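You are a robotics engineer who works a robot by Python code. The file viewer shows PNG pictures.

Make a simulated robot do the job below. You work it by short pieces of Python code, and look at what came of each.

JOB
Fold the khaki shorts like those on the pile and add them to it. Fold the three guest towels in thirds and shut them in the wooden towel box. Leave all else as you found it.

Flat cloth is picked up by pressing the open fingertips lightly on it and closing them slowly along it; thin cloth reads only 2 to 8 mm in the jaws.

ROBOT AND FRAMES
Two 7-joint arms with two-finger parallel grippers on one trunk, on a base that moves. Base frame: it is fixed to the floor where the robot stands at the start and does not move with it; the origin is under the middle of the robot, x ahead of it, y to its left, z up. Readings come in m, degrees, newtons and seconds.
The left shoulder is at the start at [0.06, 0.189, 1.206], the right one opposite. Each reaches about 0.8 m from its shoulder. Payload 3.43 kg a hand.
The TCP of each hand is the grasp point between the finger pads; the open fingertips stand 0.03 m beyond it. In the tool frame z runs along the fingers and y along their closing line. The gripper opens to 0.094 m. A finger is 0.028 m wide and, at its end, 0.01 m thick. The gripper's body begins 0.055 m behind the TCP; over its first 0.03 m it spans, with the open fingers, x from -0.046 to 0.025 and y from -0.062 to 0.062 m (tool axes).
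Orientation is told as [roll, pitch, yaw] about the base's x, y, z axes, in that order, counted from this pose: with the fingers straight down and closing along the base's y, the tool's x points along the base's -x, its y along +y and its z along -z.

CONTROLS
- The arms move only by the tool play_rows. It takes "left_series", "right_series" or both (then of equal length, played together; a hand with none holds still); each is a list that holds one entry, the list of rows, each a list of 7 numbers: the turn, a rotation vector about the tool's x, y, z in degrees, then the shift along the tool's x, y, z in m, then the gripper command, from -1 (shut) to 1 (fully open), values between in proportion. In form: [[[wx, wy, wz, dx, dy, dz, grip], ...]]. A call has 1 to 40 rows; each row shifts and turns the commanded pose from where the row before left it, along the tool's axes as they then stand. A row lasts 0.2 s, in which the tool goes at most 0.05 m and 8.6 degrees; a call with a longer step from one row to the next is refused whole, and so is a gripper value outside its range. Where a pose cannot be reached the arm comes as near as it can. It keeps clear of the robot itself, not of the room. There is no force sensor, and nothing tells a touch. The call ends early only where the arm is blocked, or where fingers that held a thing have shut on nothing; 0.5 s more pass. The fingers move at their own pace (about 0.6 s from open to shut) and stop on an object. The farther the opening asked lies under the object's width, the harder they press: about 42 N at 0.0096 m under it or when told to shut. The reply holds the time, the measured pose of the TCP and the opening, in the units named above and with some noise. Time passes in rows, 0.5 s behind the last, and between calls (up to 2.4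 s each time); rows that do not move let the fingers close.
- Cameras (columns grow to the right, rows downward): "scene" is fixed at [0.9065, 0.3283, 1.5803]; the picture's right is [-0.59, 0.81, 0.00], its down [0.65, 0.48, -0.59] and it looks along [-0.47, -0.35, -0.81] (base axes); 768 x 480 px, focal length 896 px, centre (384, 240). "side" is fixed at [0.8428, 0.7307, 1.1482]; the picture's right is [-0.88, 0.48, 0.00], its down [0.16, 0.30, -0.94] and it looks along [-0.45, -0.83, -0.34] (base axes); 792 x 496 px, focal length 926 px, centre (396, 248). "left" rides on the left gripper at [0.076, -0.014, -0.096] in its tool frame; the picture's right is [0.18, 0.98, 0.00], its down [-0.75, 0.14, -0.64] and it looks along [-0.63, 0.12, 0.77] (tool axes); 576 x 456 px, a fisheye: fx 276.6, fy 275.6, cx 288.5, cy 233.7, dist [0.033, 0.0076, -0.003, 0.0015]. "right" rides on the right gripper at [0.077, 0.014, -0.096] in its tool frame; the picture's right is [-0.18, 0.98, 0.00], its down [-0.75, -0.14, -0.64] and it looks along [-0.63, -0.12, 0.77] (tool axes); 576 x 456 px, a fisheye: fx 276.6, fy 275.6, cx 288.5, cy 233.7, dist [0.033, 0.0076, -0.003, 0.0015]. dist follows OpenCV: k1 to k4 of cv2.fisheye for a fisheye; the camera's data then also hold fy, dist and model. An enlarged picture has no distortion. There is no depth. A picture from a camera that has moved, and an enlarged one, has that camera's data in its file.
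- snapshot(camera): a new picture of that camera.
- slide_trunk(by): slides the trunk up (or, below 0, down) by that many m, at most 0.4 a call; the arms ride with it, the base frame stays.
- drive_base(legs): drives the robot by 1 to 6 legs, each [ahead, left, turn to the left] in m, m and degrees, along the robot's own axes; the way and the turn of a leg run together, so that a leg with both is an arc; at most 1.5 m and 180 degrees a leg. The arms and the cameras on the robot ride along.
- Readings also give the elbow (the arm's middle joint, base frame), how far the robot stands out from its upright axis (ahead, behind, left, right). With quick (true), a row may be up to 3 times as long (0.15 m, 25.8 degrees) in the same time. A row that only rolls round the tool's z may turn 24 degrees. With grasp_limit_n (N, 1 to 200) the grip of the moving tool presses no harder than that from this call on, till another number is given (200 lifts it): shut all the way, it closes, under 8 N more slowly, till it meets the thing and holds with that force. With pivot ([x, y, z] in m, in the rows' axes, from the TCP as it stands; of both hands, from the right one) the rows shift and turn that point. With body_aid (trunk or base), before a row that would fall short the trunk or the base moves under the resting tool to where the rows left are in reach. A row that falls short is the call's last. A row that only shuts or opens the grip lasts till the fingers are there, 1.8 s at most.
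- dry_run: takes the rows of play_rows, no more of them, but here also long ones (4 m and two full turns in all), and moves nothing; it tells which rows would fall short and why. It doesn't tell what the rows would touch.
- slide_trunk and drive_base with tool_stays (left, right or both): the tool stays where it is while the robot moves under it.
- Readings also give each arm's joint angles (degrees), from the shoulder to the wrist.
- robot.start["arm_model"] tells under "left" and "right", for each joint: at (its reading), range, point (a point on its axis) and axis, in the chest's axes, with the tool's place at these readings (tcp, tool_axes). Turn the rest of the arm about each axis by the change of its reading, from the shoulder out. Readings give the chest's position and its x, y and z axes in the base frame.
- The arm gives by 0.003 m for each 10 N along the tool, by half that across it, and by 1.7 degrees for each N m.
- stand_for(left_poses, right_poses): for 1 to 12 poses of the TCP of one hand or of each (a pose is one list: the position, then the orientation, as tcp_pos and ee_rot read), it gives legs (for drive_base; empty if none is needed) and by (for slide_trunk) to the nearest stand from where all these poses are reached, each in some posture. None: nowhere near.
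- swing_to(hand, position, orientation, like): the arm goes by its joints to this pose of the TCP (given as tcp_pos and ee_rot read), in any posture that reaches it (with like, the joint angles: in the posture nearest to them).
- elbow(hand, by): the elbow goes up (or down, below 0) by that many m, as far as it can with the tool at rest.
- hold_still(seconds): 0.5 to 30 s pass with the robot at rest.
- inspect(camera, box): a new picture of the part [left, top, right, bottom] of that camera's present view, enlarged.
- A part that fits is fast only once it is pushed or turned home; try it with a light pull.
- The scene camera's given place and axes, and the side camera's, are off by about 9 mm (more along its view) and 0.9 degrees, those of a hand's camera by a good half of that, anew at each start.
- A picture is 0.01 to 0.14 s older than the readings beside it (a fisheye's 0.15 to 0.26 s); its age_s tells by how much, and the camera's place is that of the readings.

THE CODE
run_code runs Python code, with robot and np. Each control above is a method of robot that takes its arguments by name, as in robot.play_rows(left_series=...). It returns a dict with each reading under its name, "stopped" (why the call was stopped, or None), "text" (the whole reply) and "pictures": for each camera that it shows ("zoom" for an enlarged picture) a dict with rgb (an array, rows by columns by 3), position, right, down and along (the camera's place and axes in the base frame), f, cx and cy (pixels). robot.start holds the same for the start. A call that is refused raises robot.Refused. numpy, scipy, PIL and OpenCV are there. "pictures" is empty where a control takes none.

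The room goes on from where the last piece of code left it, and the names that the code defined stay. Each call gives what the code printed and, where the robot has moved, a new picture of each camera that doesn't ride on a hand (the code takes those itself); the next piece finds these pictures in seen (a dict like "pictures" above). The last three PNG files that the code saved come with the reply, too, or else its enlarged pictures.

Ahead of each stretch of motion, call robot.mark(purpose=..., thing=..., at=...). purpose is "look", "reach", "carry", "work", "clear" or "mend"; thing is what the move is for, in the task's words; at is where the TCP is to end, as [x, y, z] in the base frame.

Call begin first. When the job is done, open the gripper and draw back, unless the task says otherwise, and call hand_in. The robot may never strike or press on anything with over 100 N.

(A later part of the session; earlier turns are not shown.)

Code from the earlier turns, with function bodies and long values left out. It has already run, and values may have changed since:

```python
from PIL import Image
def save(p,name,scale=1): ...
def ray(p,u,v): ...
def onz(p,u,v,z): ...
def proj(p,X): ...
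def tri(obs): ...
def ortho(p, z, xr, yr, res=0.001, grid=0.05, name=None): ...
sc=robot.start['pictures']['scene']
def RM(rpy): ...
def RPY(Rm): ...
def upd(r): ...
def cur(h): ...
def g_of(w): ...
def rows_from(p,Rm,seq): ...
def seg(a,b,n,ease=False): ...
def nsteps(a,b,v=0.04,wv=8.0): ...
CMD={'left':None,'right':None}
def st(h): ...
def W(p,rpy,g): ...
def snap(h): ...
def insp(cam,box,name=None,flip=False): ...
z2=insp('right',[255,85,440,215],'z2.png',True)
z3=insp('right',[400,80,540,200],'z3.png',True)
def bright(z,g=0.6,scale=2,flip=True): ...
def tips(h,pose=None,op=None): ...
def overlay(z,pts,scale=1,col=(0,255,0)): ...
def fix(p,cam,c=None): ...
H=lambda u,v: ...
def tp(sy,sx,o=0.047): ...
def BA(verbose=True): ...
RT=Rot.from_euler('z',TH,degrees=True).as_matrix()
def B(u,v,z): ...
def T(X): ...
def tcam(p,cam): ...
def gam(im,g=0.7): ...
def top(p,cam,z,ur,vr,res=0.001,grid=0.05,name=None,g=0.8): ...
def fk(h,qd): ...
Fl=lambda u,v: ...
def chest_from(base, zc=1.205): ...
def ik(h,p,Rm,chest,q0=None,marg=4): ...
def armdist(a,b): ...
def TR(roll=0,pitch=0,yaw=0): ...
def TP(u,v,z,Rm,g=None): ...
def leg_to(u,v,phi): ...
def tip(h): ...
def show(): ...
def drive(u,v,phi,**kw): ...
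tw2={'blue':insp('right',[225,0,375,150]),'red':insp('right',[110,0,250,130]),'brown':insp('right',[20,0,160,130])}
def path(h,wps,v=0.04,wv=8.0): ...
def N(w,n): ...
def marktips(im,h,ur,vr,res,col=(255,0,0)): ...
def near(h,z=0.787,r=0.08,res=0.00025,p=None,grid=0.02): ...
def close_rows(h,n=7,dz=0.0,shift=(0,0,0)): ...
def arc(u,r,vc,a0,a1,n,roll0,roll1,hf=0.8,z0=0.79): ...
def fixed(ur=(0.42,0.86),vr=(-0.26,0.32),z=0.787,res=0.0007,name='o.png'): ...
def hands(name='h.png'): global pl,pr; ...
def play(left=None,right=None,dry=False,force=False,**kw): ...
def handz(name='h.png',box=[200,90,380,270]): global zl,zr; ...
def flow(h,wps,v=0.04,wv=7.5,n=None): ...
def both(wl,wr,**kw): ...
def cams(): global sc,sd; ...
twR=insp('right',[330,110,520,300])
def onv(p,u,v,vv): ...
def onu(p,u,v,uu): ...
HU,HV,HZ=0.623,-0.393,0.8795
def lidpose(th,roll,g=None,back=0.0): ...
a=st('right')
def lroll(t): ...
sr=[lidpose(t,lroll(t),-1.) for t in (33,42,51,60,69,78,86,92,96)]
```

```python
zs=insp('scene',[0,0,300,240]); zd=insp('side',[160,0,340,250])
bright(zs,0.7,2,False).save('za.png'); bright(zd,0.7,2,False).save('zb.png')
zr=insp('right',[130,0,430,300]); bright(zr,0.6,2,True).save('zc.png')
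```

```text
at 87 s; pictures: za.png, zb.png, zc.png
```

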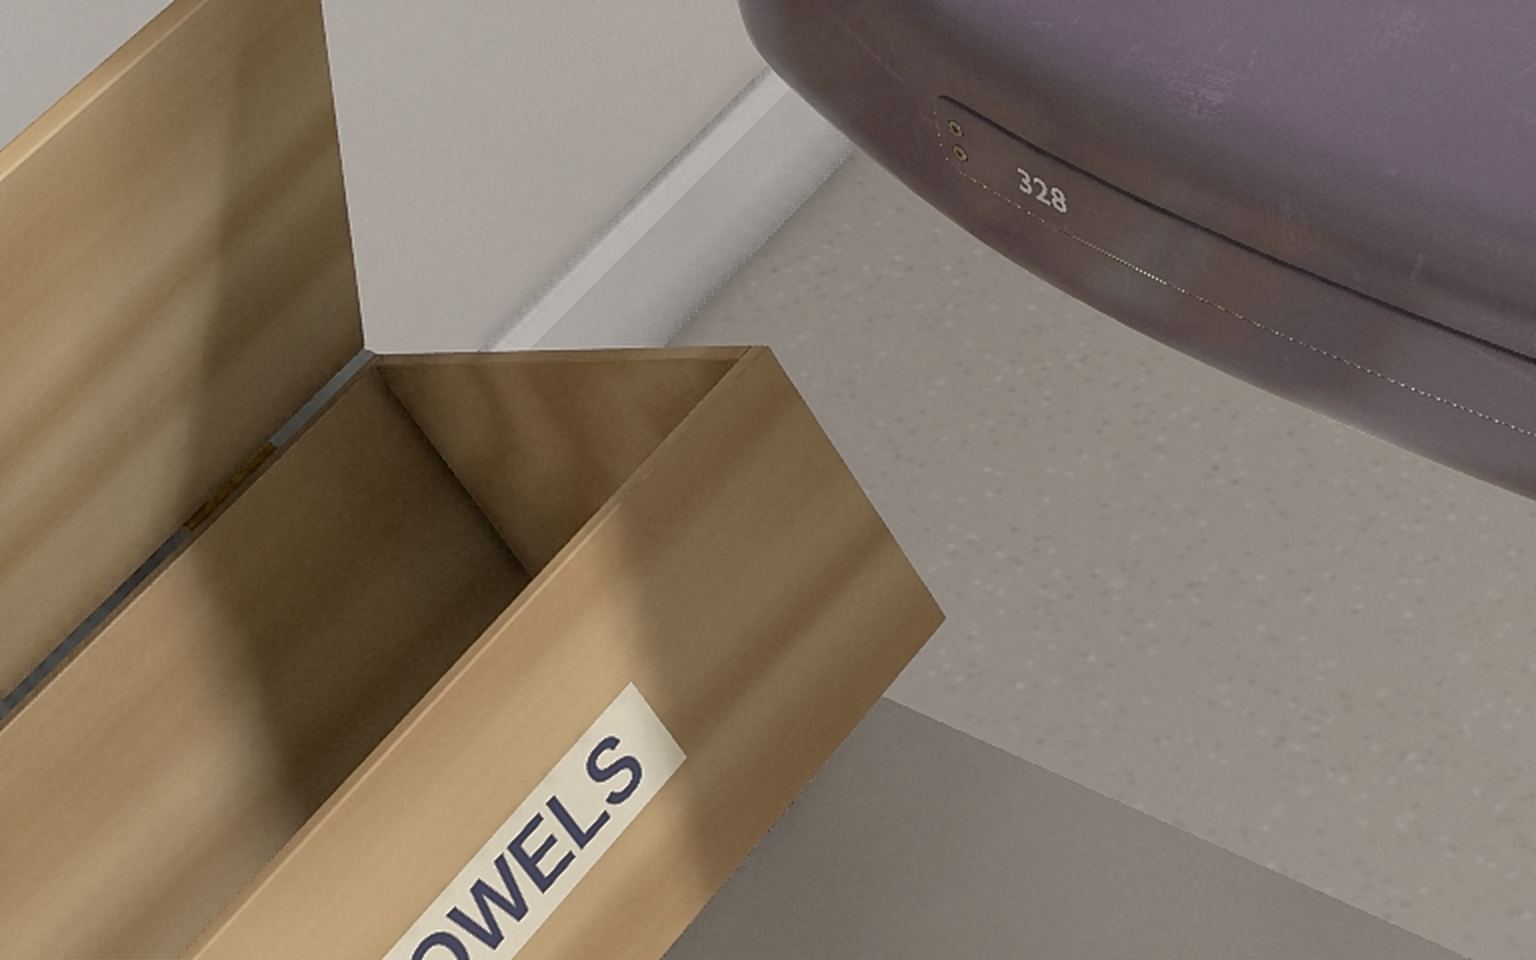

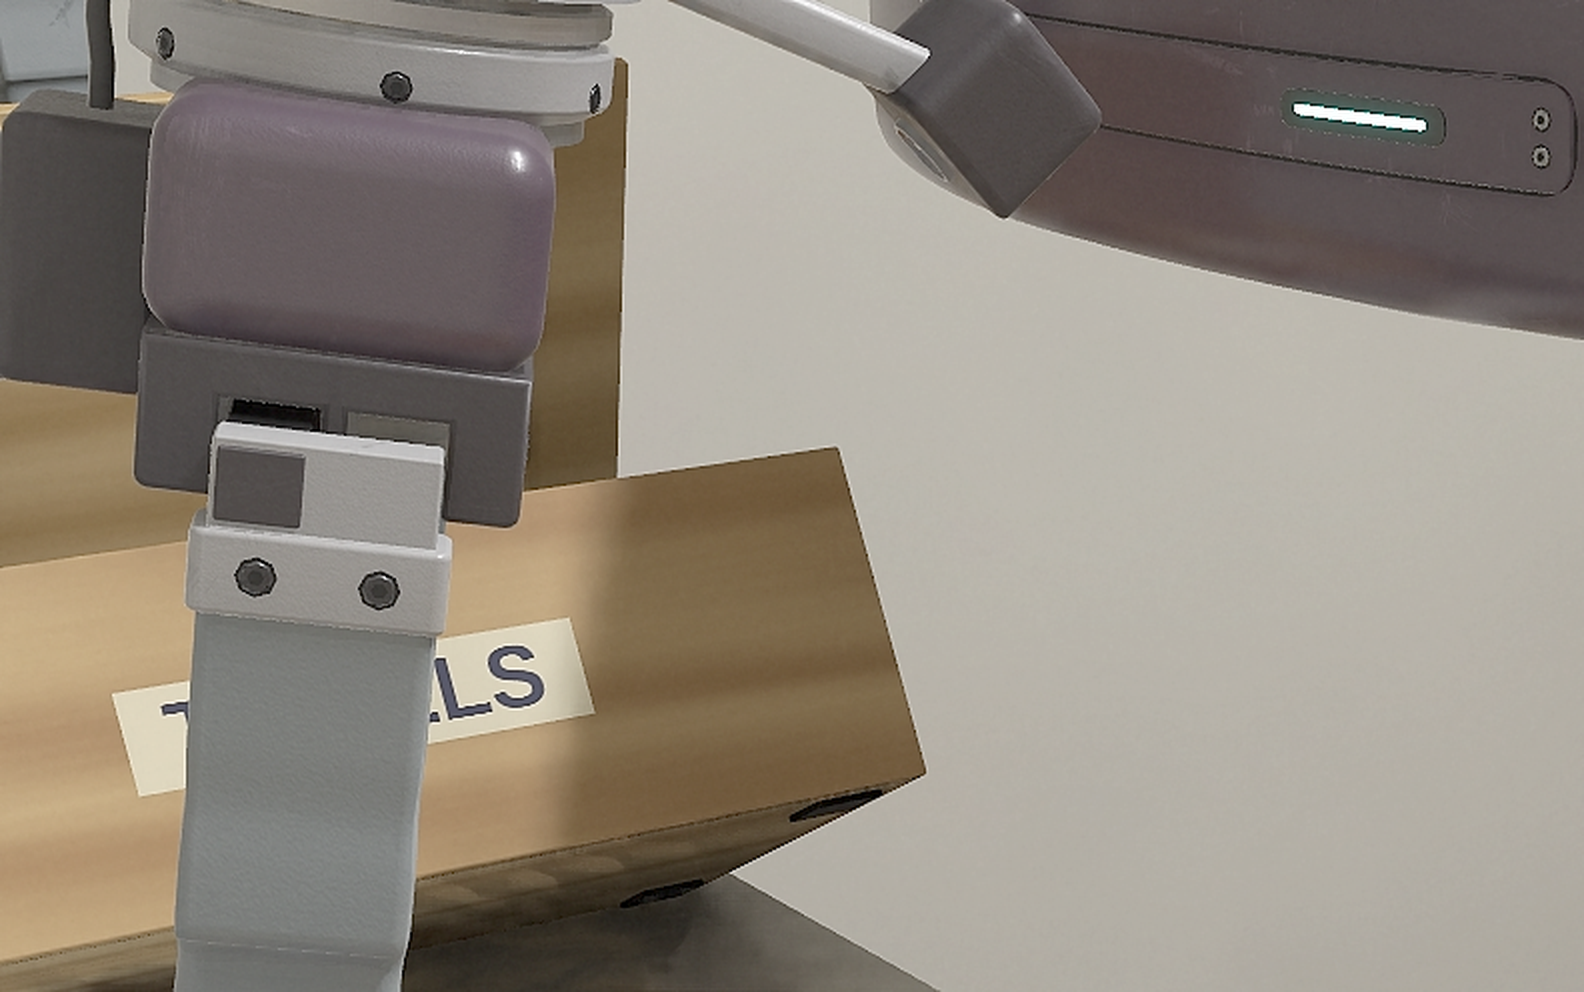

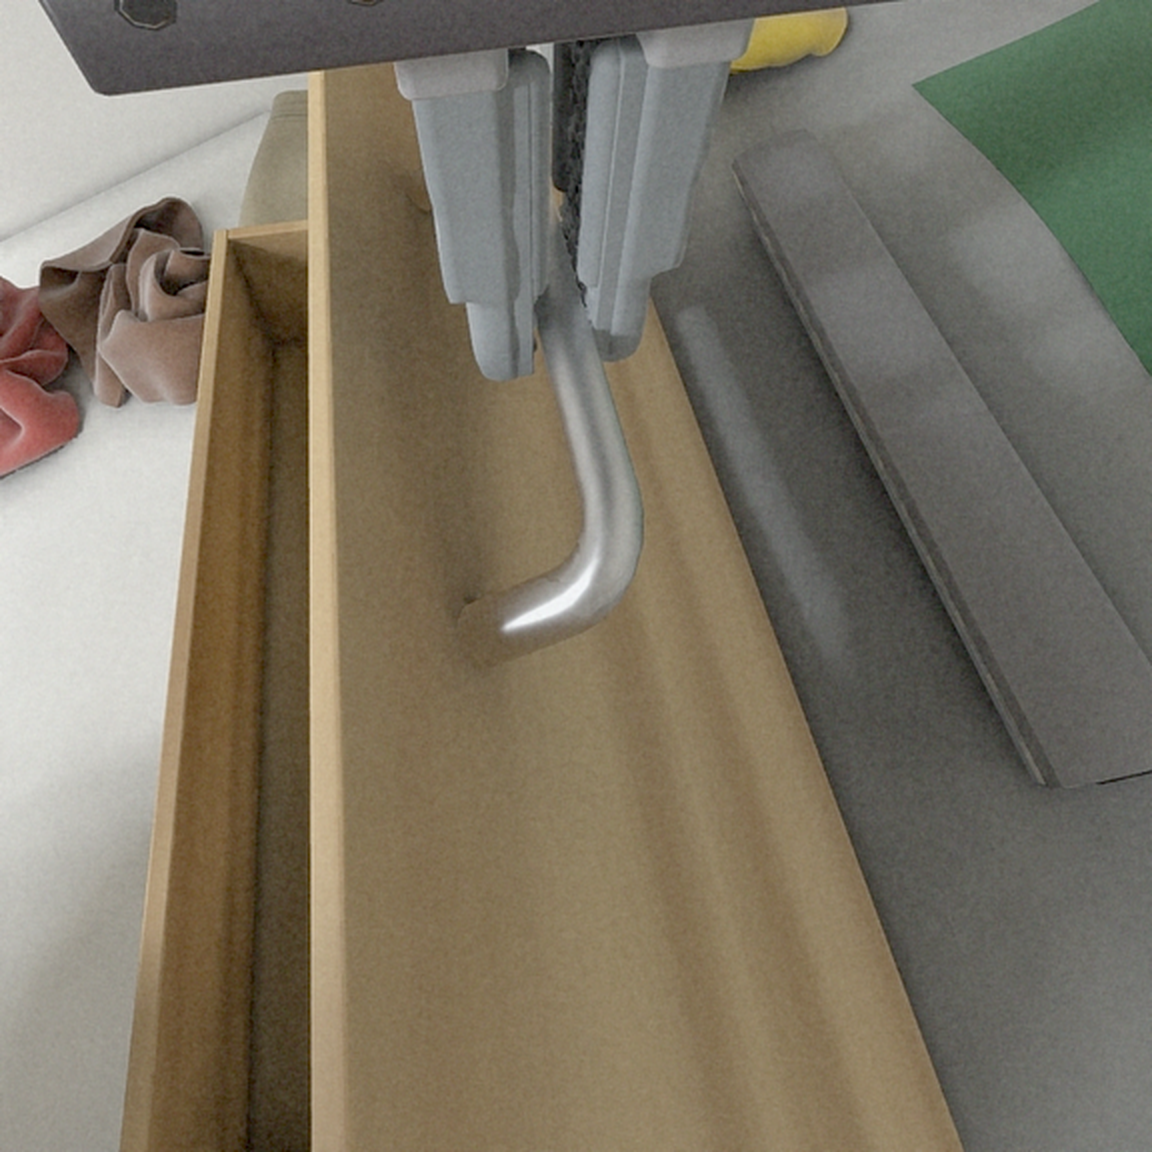

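```python
s_,d_=tcam(zs,'scene'),tcam(zd,'side')
a=tri([(s_,*H(768,346)),(d_,*H(838,448))]); b=tri([(s_,*H(945,617)),(d_,*H(926,772))]); print('rim NL',a,'bot NL',b)
U0=a[0][0]
for nm,uv in(('rim NR',(372,354)),('lid low',(364,348)),('lid upper',(322,0))): print(nm,onu(s_,*H(*uv),U0).round(4))
print('lid top',onu(d_,*H(628,62),U0).round(4))
cams()
print('bot FL', onv(sc,52,370,b[0][1]), onz(sc,52,370,b[0][2]))
```

```text
rim NL (array([ 0.4663, -0.2789,  0.9398]), [0.0004, 0.0004]) bot NL (array([ 0.466 , -0.2394,  0.8573]), [0.0002, 0.0002])
rim NR [ 0.4663 -0.434   0.8629]
lid low [ 0.4663 -0.4365  0.8641]
lid upper [ 0.4663 -0.4018  1.0007]
lid top [ 0.4663 -0.3931  1.0329]
bot FL [ 0.76022582 -0.2394      0.85778497] [ 0.76010599 -0.23970035  0.8573    ]
at 87 s; pictures: none, as the robot has not moved
```

```python
CMD['right']=None
p0,Rm0,_=st('right')
sr=[]
for ang in (27,23,19,15,11,8,5.5,3.9):
    a=np.radians(ang); d=np.array([0,-0.093*np.sin(a)+0.0465,0.093*np.cos(a)-0.0805])
    sr.append((p0+RT@d,Rm0,-1.))
robot.mark(purpose='mend',thing='wooden towel box',at=sr[-1][0].tolist())
r=play(None,sr); show()
cams(); print('bot FL',onv(sc,85,416,-0.2227))
zs=insp('scene',[0,0,300,240]); bright(zs,0.7,1,False).save('za.png')
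```

```text
t 88.8 stopped None base uv [ 0.335 -0.07 ] -0.2 chest z 1.1994
left tip [0.7589 0.11   0.9599] rpy [  0.  -10.1 -23.3] open 0.094 q [1.9, 9.4, 45.4, 99.1, 14.6, 17.4, -38.8]
right tip [ 0.6205 -0.3975  1.0146] rpy [22.1 -0.1  0. ] open 0.0097 q [44.8, 8.8, 32.7, 109.4, 21.6, 47.0, -62.1]
bot FL [ 0.76517553 -0.2227      0.78595258]
at 89 s; pictures: scene, side, za.png
```

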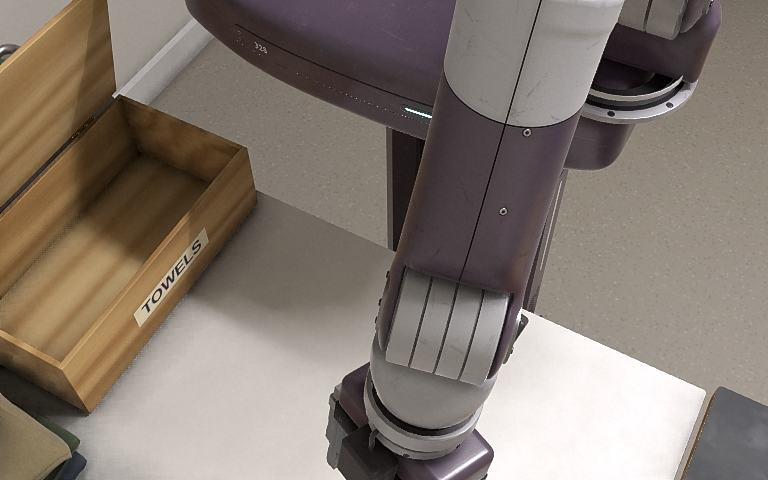

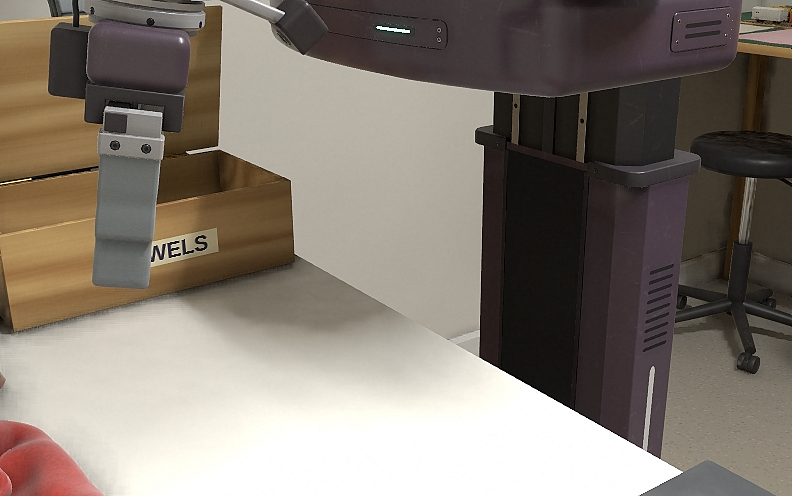

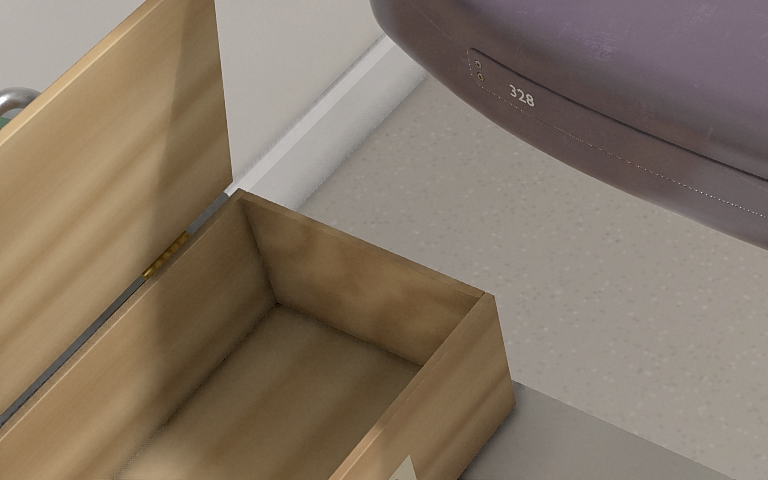

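```python
HV,HZ=-0.398,0.878
def lidpose(th,roll,g=None,back=0.0):
    a=np.radians(th); dv,dz=0.1435,0.0372
    v=HV+dv*np.cos(a)-dz*np.sin(a); z=HZ+dv*np.sin(a)+dz*np.cos(a)
    Rm=TR(roll)
    return (B(HU,v,z)+Rm[:,2]*(0.013-0.03-back),Rm,g)
print(T(lidpose(77,22)[0]),T(st('right')[0]))
gl=g_of(0.018)
sr=[lidpose(t,22,gl) for t in (77.3,78,80,85,90,95,99)]
robot.mark(purpose='work',thing='wooden towel box lid',at=sr[-1][0].tolist())
r=play(None,sr); show()
zr=insp('right',[130,0,430,300]); bright(zr,0.6,1,True).save('zc.png')
```

```text
[ 0.623      -0.4083344   1.04195241] [ 0.62059173 -0.4087192   1.04318464]
t 90.8 stopped None base uv [ 0.335 -0.07 ] -0.2 chest z 1.1994
left tip [0.7595 0.1093 0.9597] rpy [  0.  -10.1 -23.3] open 0.094 q [1.9, 9.4, 45.4, 99.1, 14.6, 17.4, -38.8]
right tip [ 0.6239 -0.4522  0.9997] rpy [21.5  0.2  0. ] open 0.0178 q [50.3, 17.0, 31.0, 100.6, 17.7, 49.7, -64.0]
at 91 s; pictures: scene, side, zc.png
```

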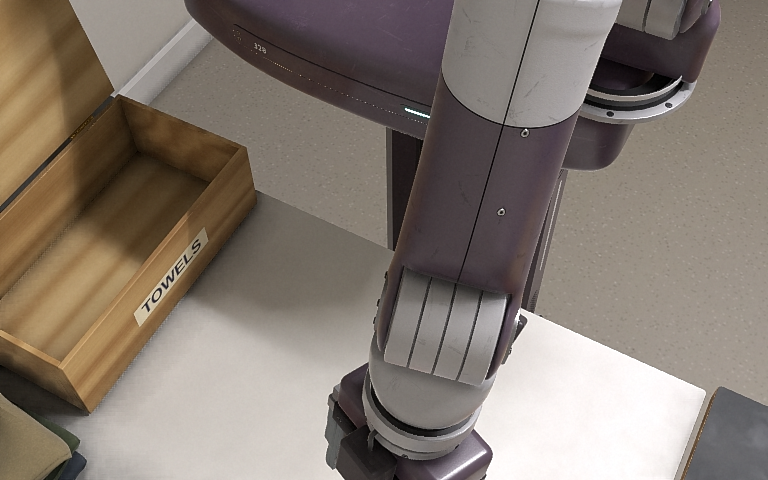

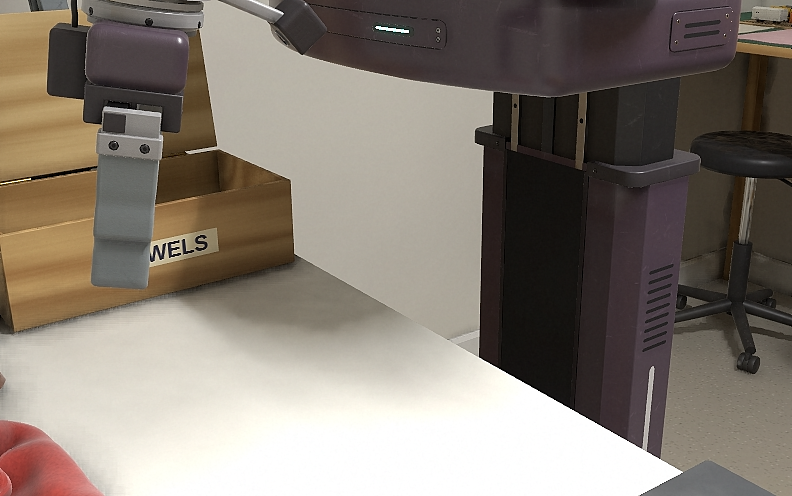

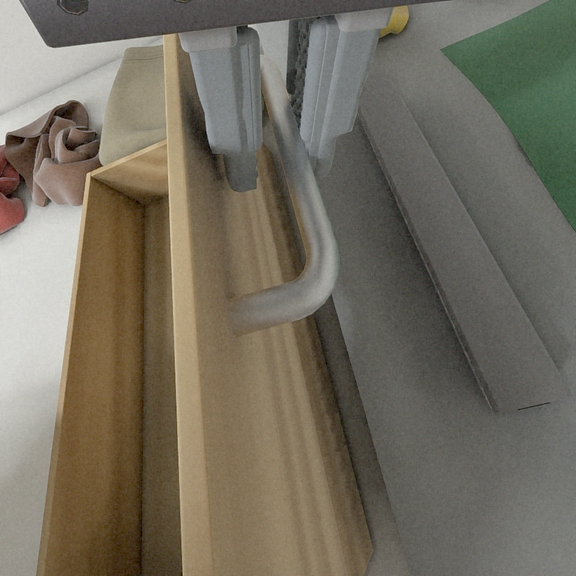

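```python
sr=[lidpose(101,22,g_of(0.022)),lidpose(103,22,g_of(0.026)),lidpose(105,22,g_of(0.026))]
r=play(None,sr); show()
zr=insp('right',[130,0,430,300]); bright(zr,0.6,1,True).save('zc.png')
cams()
```

```text
t 91.7 stopped None base uv [ 0.335 -0.07 ] -0.2 chest z 1.1994
left tip [0.7595 0.1092 0.9597] rpy [  0.  -10.1 -23.3] open 0.094 q [1.9, 9.4, 45.4, 99.1, 14.6, 17.4, -38.8]
right tip [ 0.6239 -0.4657  0.9932] rpy [21.6  0.3  0. ] open 0.0257 q [51.6, 19.5, 30.6, 98.1, 17.0, 50.4, -64.6]
at 92 s; pictures: scene, side, zc.png
```

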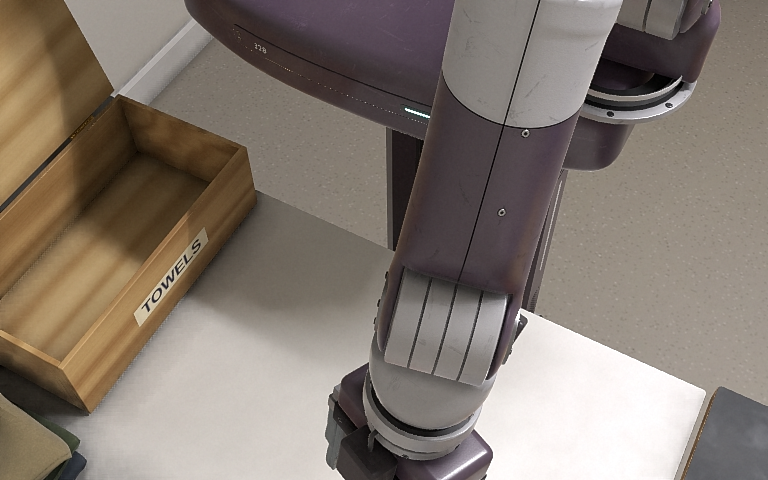

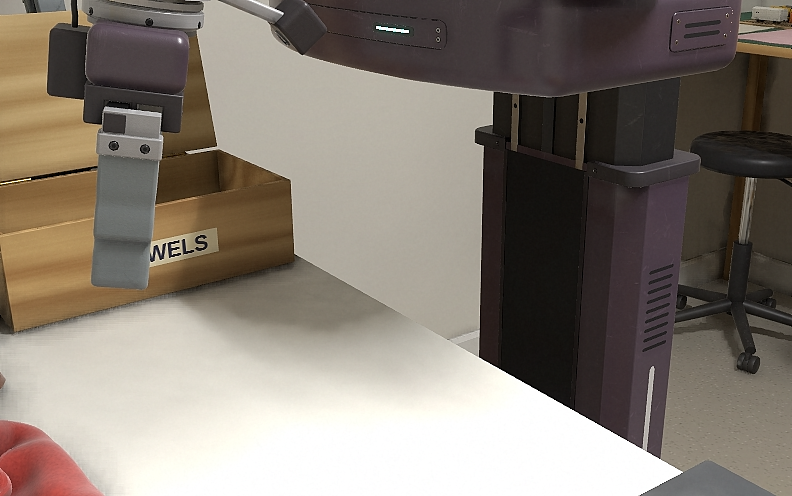

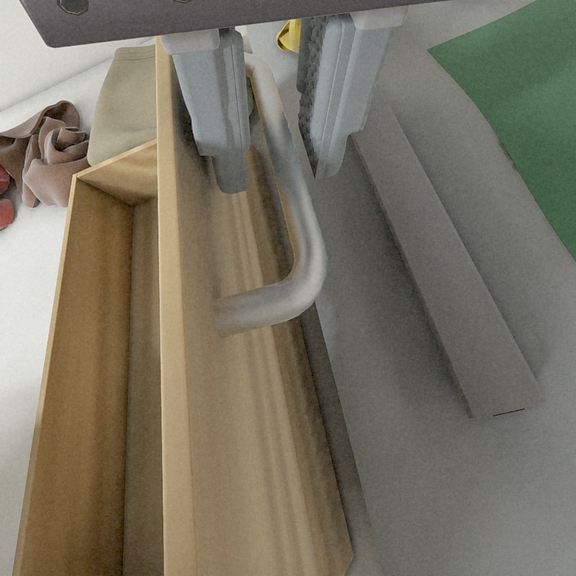

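```python
a=lidpose(105,22,g_of(0.026),0.075)
sr=flow('right',[a,TP(0.64,-0.44,1.095,TR(10,-8)),TP(0.71,-0.28,1.06,TR(0,-14,10)),TP(0.79,-0.10,0.96,TR(0,-14,20),g_of(0.094))],v=0.035)
robot.mark(purpose='reach',thing='guest towels',at=sr[-1][0].tolist())
r=play(None,sr,grasp_limit_n=200); show(); hands()
```

```text
Traceback (most recent call last):
  File "code50", line 5, in <module>
    r=play(None,sr,grasp_limit_n=200); show(); hands()
  File "code24", line 7, in play
    if 'fall short' in t: raise RuntimeError(t)
                          ^^^^^^^^^^^^^^^^^^^^^
RuntimeError: right hand would fall short: row 2 (row 2: joint 6 at its end (1 is at the shoulder); short by 0.016 m and 0.0 degrees; another posture of the arm reaches the last pose; with body_aid the robot looks for a place from which the rows are in reach)
at 92 s; pictures: scene, side
```

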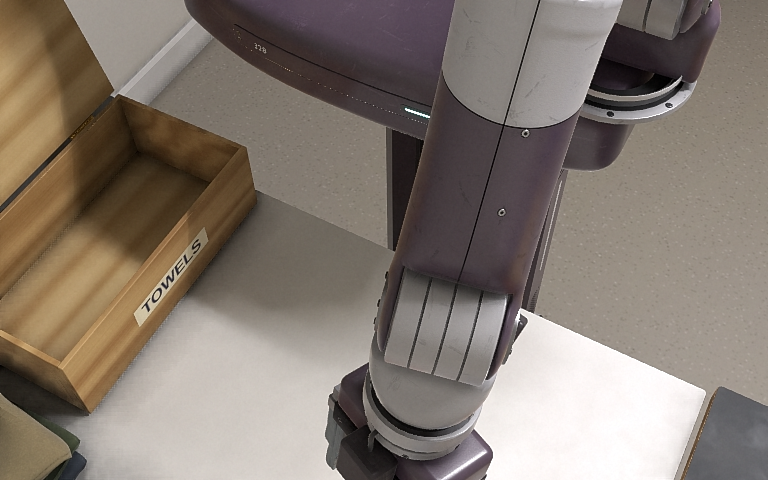

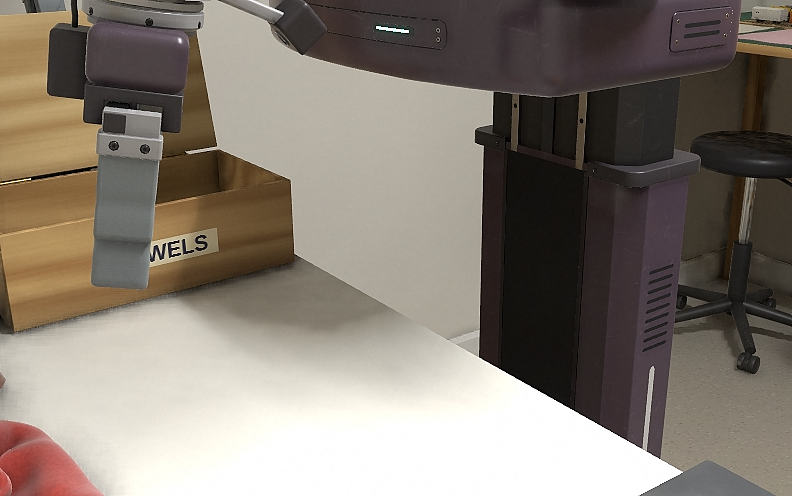

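```python
zl_red=insp('left',[215,100,355,260]); bright(zl_red,0.65,2).save('za.png')
bright(tw2['red'],0.65,2).save('zb.png'); bright(twR,0.55,2).save('zc.png')
```

```text
at 92 s; pictures: za.png, zb.png, zc.png
```

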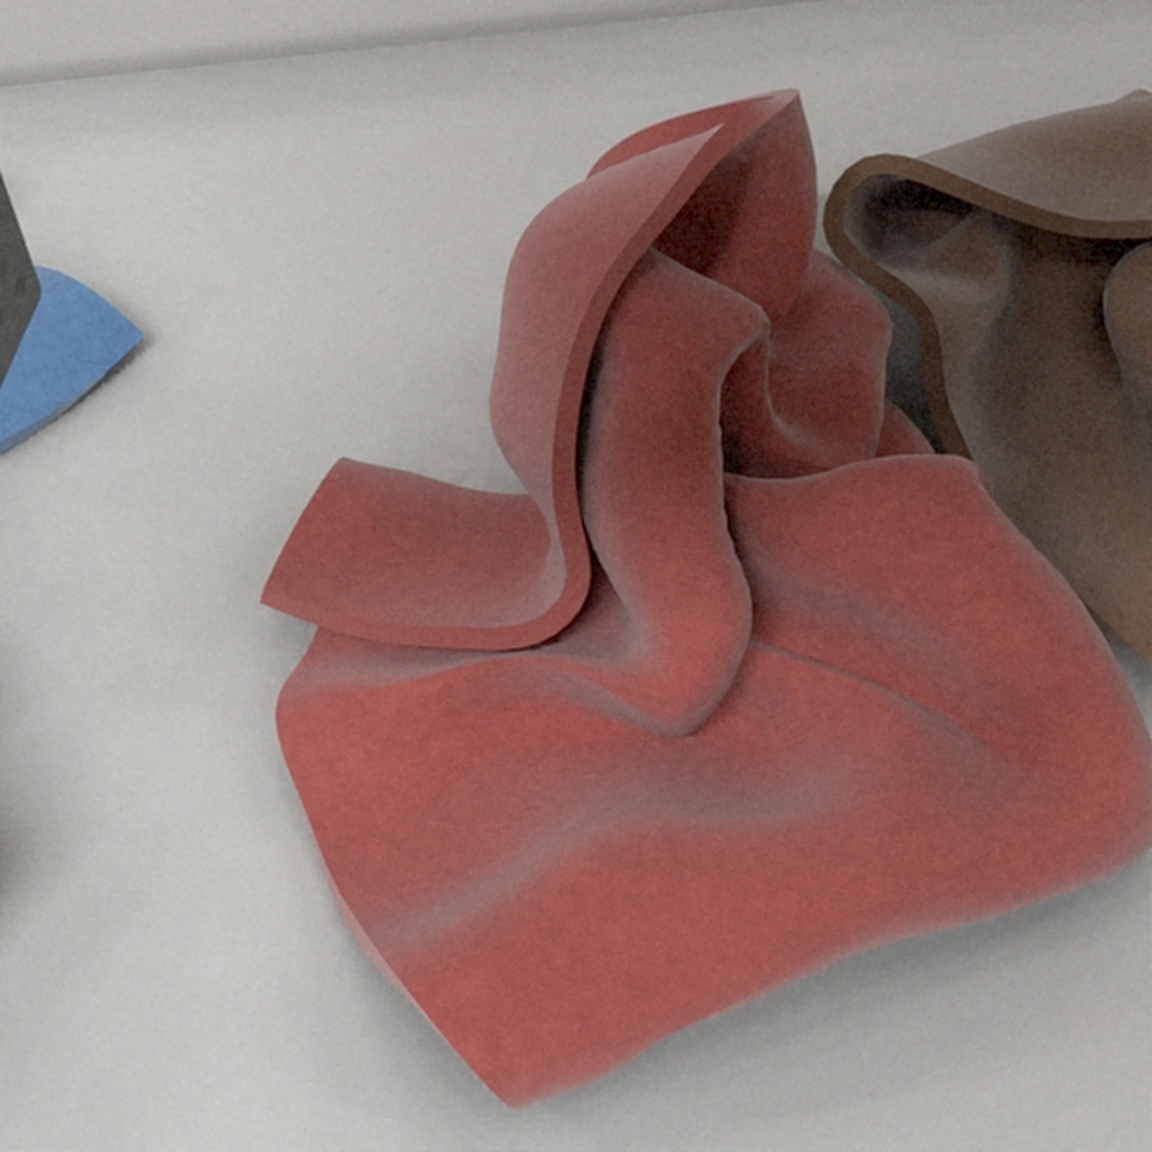

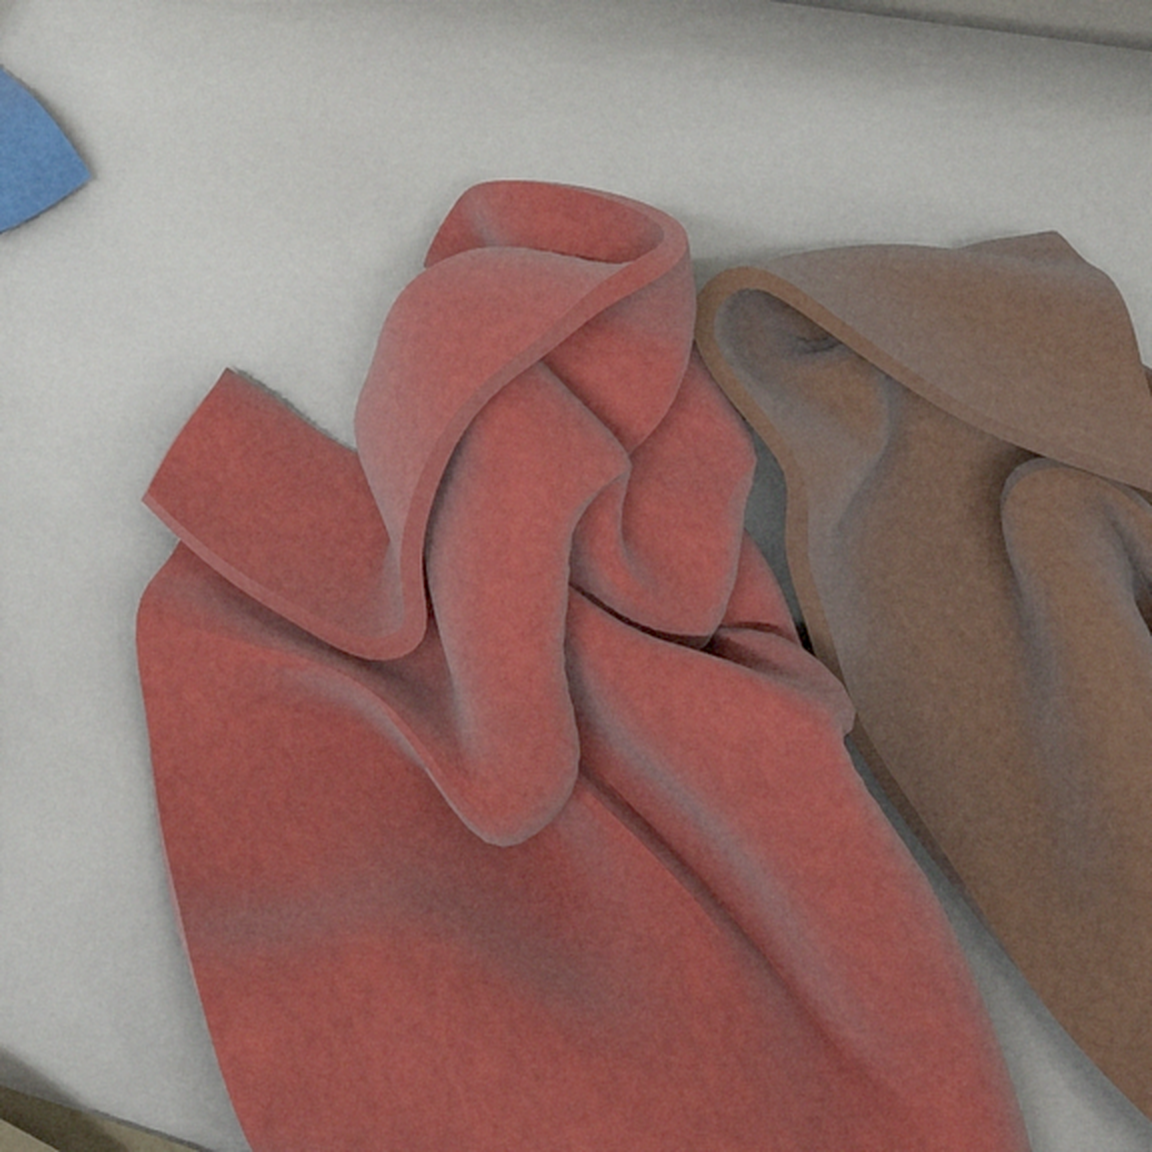

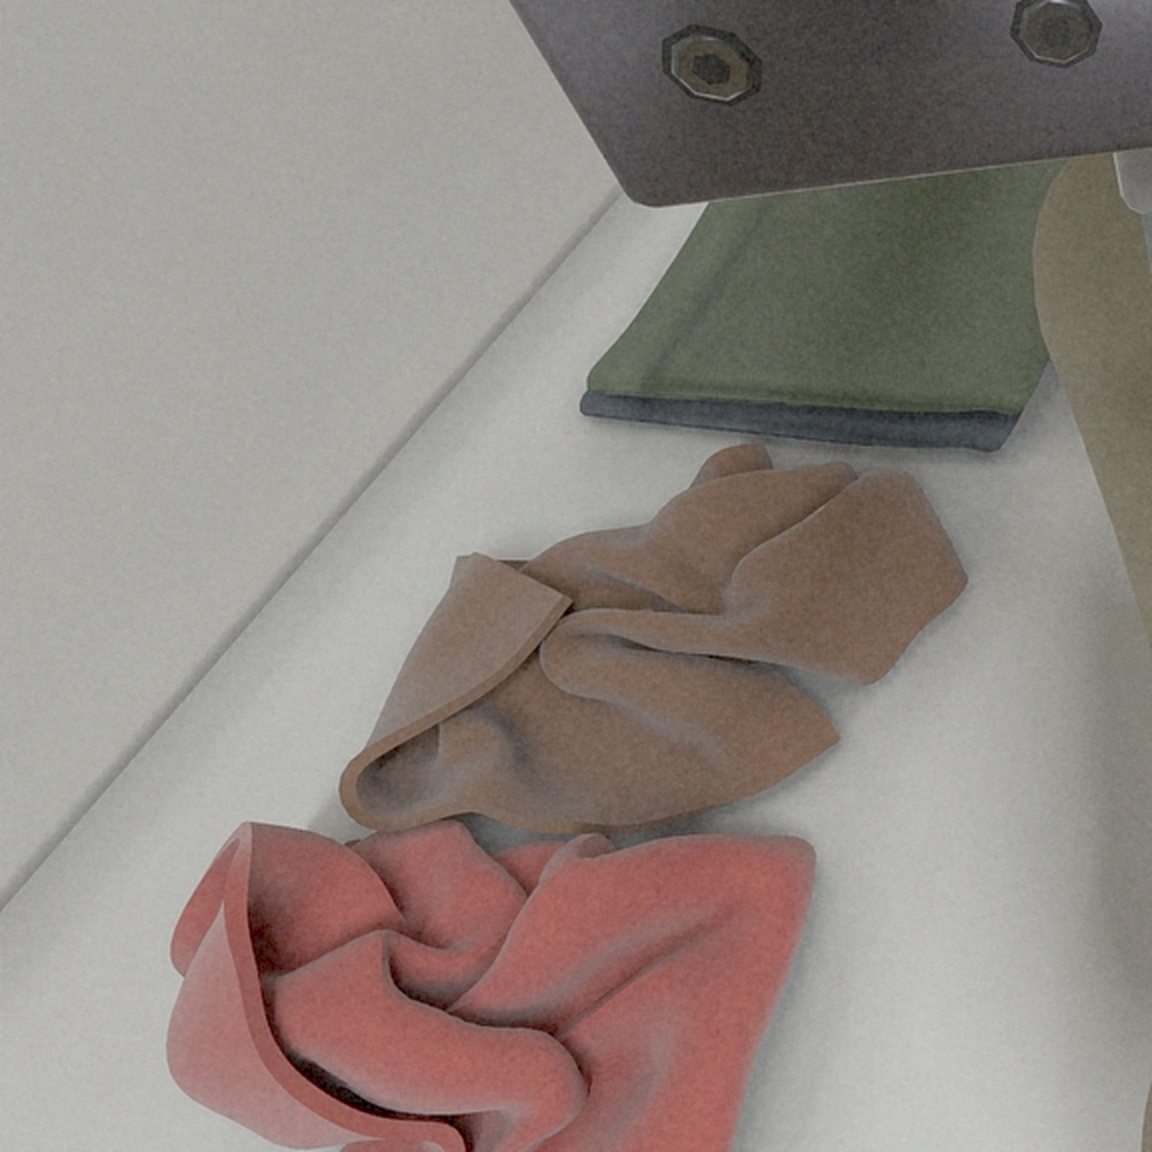

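```python
A_=tcam(zl_red,'left'); B_=tcam(tw2['red'],'right'); C_=tcam(twR,'right'); D_=tcam(z2,'right')
Fl1=lambda u,v:(575-u,575-v)
print('red corner',tri([(A_,*Fl(262,601)),(B_,*Fl(143,497)),(D_,*Fl1(71,301))]))
print('red fold',tri([(A_,*Fl(342,459)),(B_,*Fl(229,369))]))
print('red bend',tri([(A_,*Fl(555,635)),(B_,*Fl(400,655))]))
print('red loop',tri([(A_,*Fl(795,92)),(B_,*Fl(683,230)),(C_,*Fl(247,825))]))
print('red front',tri([(A_,*Fl(514,1106)),(D_,*Fl1(103,435))]))
print('brown c1',tri([(C_,*Fl(570,600)),(D_,*Fl1(386,150))]))
print('brown c2',tri([(C_,*Fl(838,740)),(D_,*Fl1(393,305))]))
print('brown loop',tri([(C_,*Fl(345,785)),(D_,*Fl1(270,152)),(A_,*Fl(850,175))]))
print('brown back',tri([(C_,*Fl(475,553)),(D_,*Fl1(390,110))]))
bright(tw2['blue'],0.65,2).save('za.png'); bright(tw2['brown'],0.55,2).save('zb.png'); bright(z3,0.65,2).save('zc.png')
```

```text
red corner (array([0.8847, 0.1287, 0.7938]), [0.003, 0.0005, 0.0027])
red fold (array([0.9238, 0.1081, 0.7802]), [0.0006, 0.0006])
red bend (array([0.8711, 0.0738, 0.7822]), [0.0016, 0.0016])
red loop (array([0.9314, 0.0183, 0.8605]), [0.0018, 0.0014, 0.0019])
red front (array([0.7884, 0.1003, 0.7894]), [0.0034, 0.0034])
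brown c1 (array([ 0.9239, -0.0807,  0.8175]), [0.0032, 0.0032])
brown c2 (array([ 0.8272, -0.061 ,  0.7754]), [0.0027, 0.0027])
brown loop (array([ 0.9433, -0.0032,  0.8269]), [0.0011, 0.0014, 0.002])
brown back (array([ 0.9697, -0.0929,  0.8175]), [0.0027, 0.0027])
at 92 s; pictures: za.png, zb.png, zc.png
```

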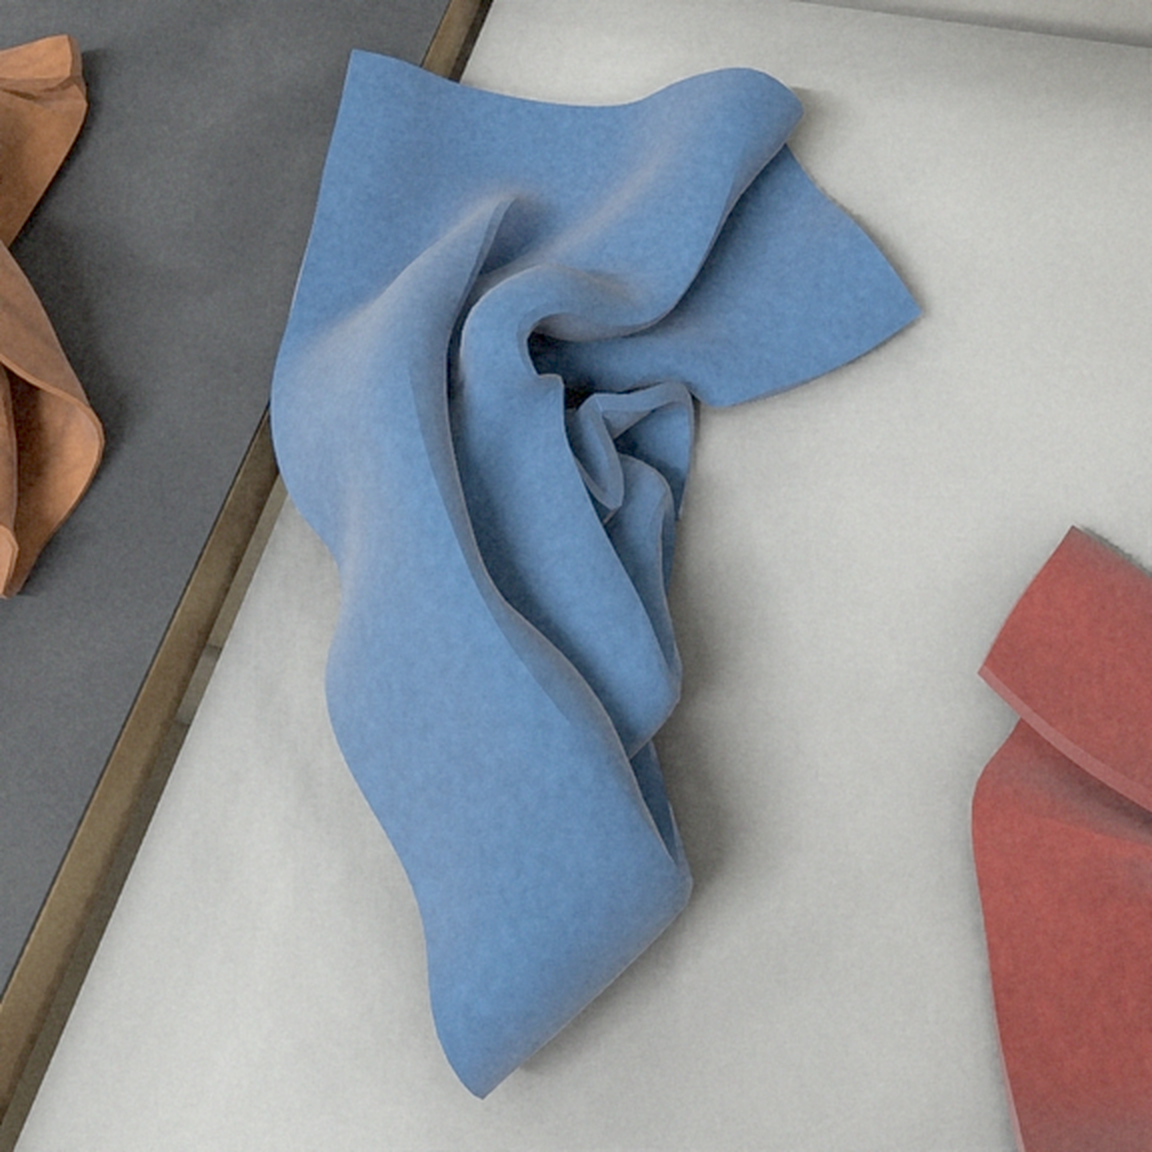

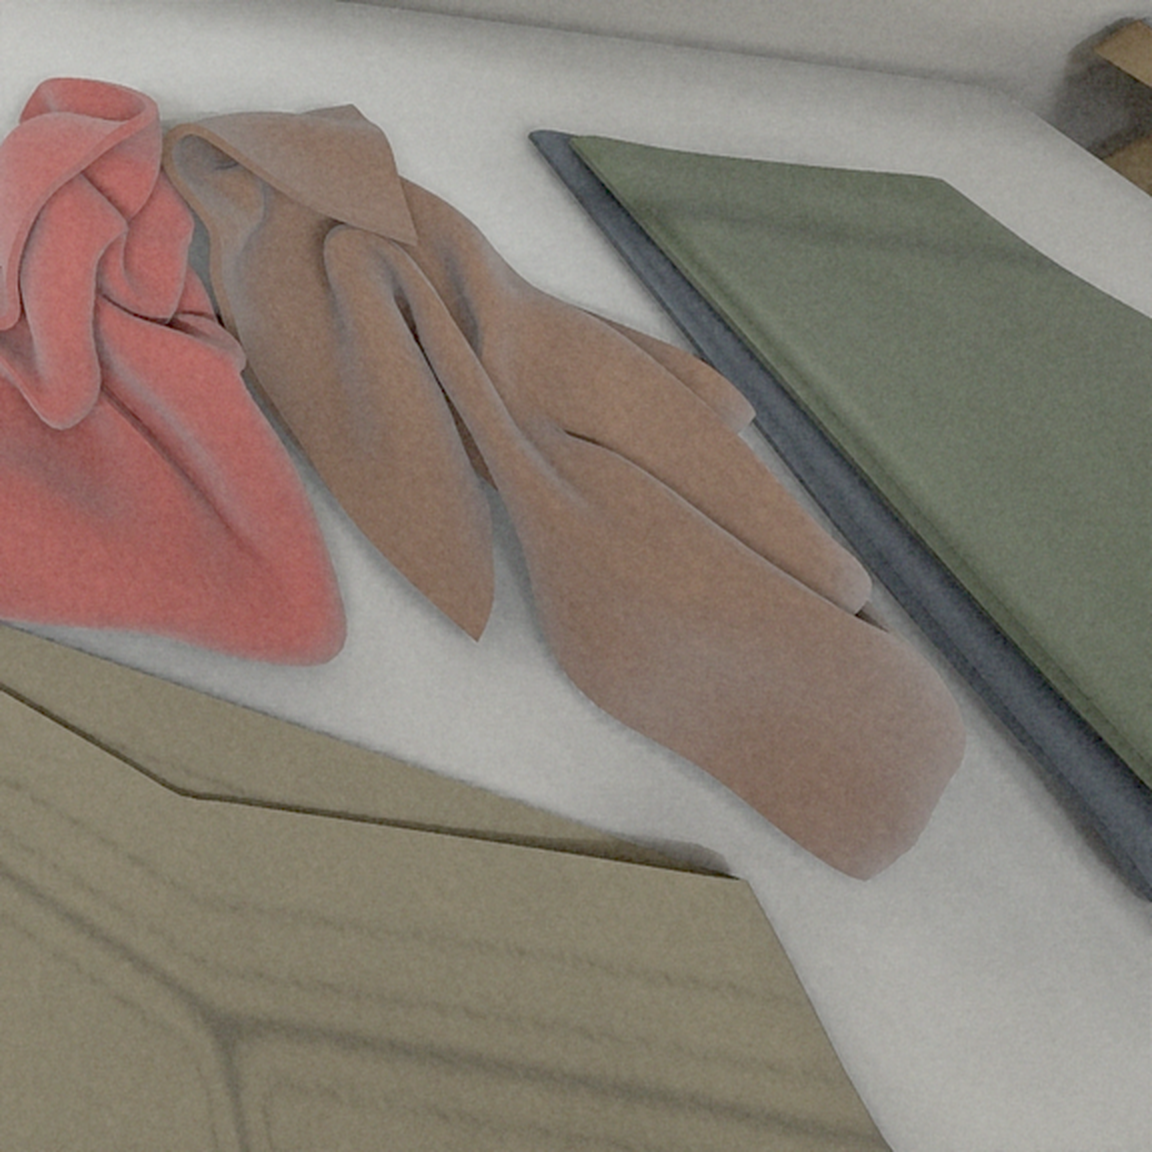

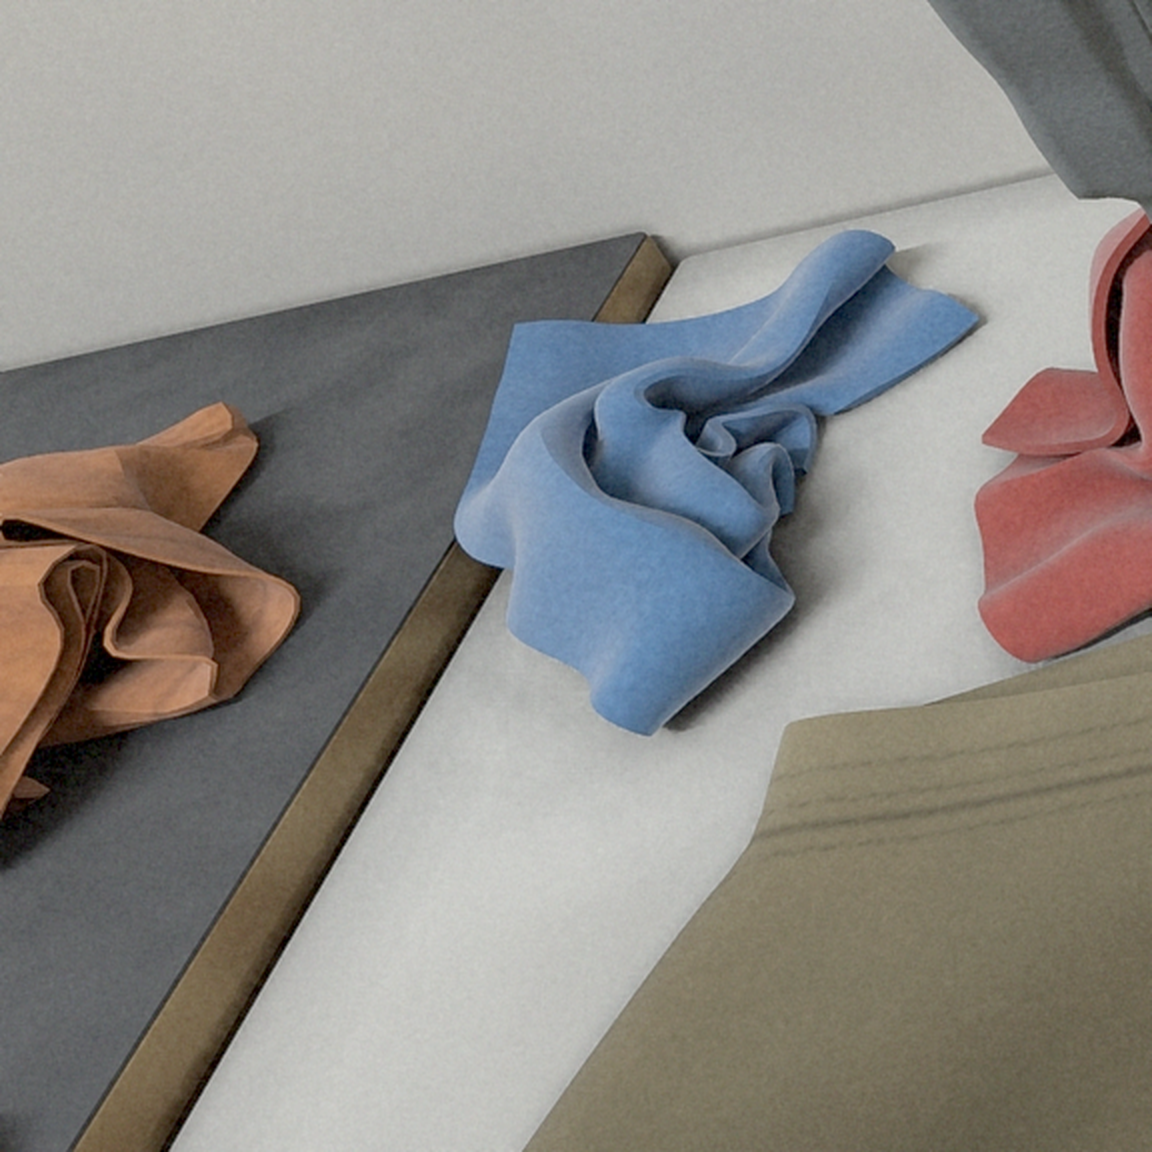

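```python
a=lidpose(105,14,g_of(0.026),0.035)
wr=[a,TP(0.625,-0.485,1.07,TR(4,-5)),TP(0.65,-0.42,1.09,TR(5,-12,-30)),TP(0.70,-0.27,1.05,TR(30,-10,-90),g_of(0.06))]
wl=[TP(0.80,0.0,0.92,TR(0,-4,-60)),TP(0.832,-0.056,0.845,TR(0,0,-78),g_of(0.05))]
sl,sr=both(wl,wr,v=0.035)
robot.mark(purpose='reach',thing='brown guest towel',at=sl[-1][0].tolist())
r=play(sl,sr,grasp_limit_n=200); show(); hands()
Image.fromarray(near('left',0.786,0.09,0.0002)).save('n.png')
zl=insp('left',[190,40,390,240]); bright(zl,0.6,2).save('za.png')
```

```text
t 95.8 stopped None base uv [ 0.335 -0.07 ] -0.2 chest z 1.2037
left tip [ 0.8329 -0.0543  0.845 ] rpy [  0.1   0.1 -77.8] open 0.05 q [-21.2, 52.1, 31.4, 62.2, -0.2, 34.1, -56.3]
right tip [ 0.7011 -0.27    1.0471] rpy [  9.6  29.7 -90.4] open 0.0599 q [24.7, 4.8, 30.3, 116.8, 49.2, 42.8, 27.0]
at 96 s; pictures: scene, side, h.png, n.png, za.png
```

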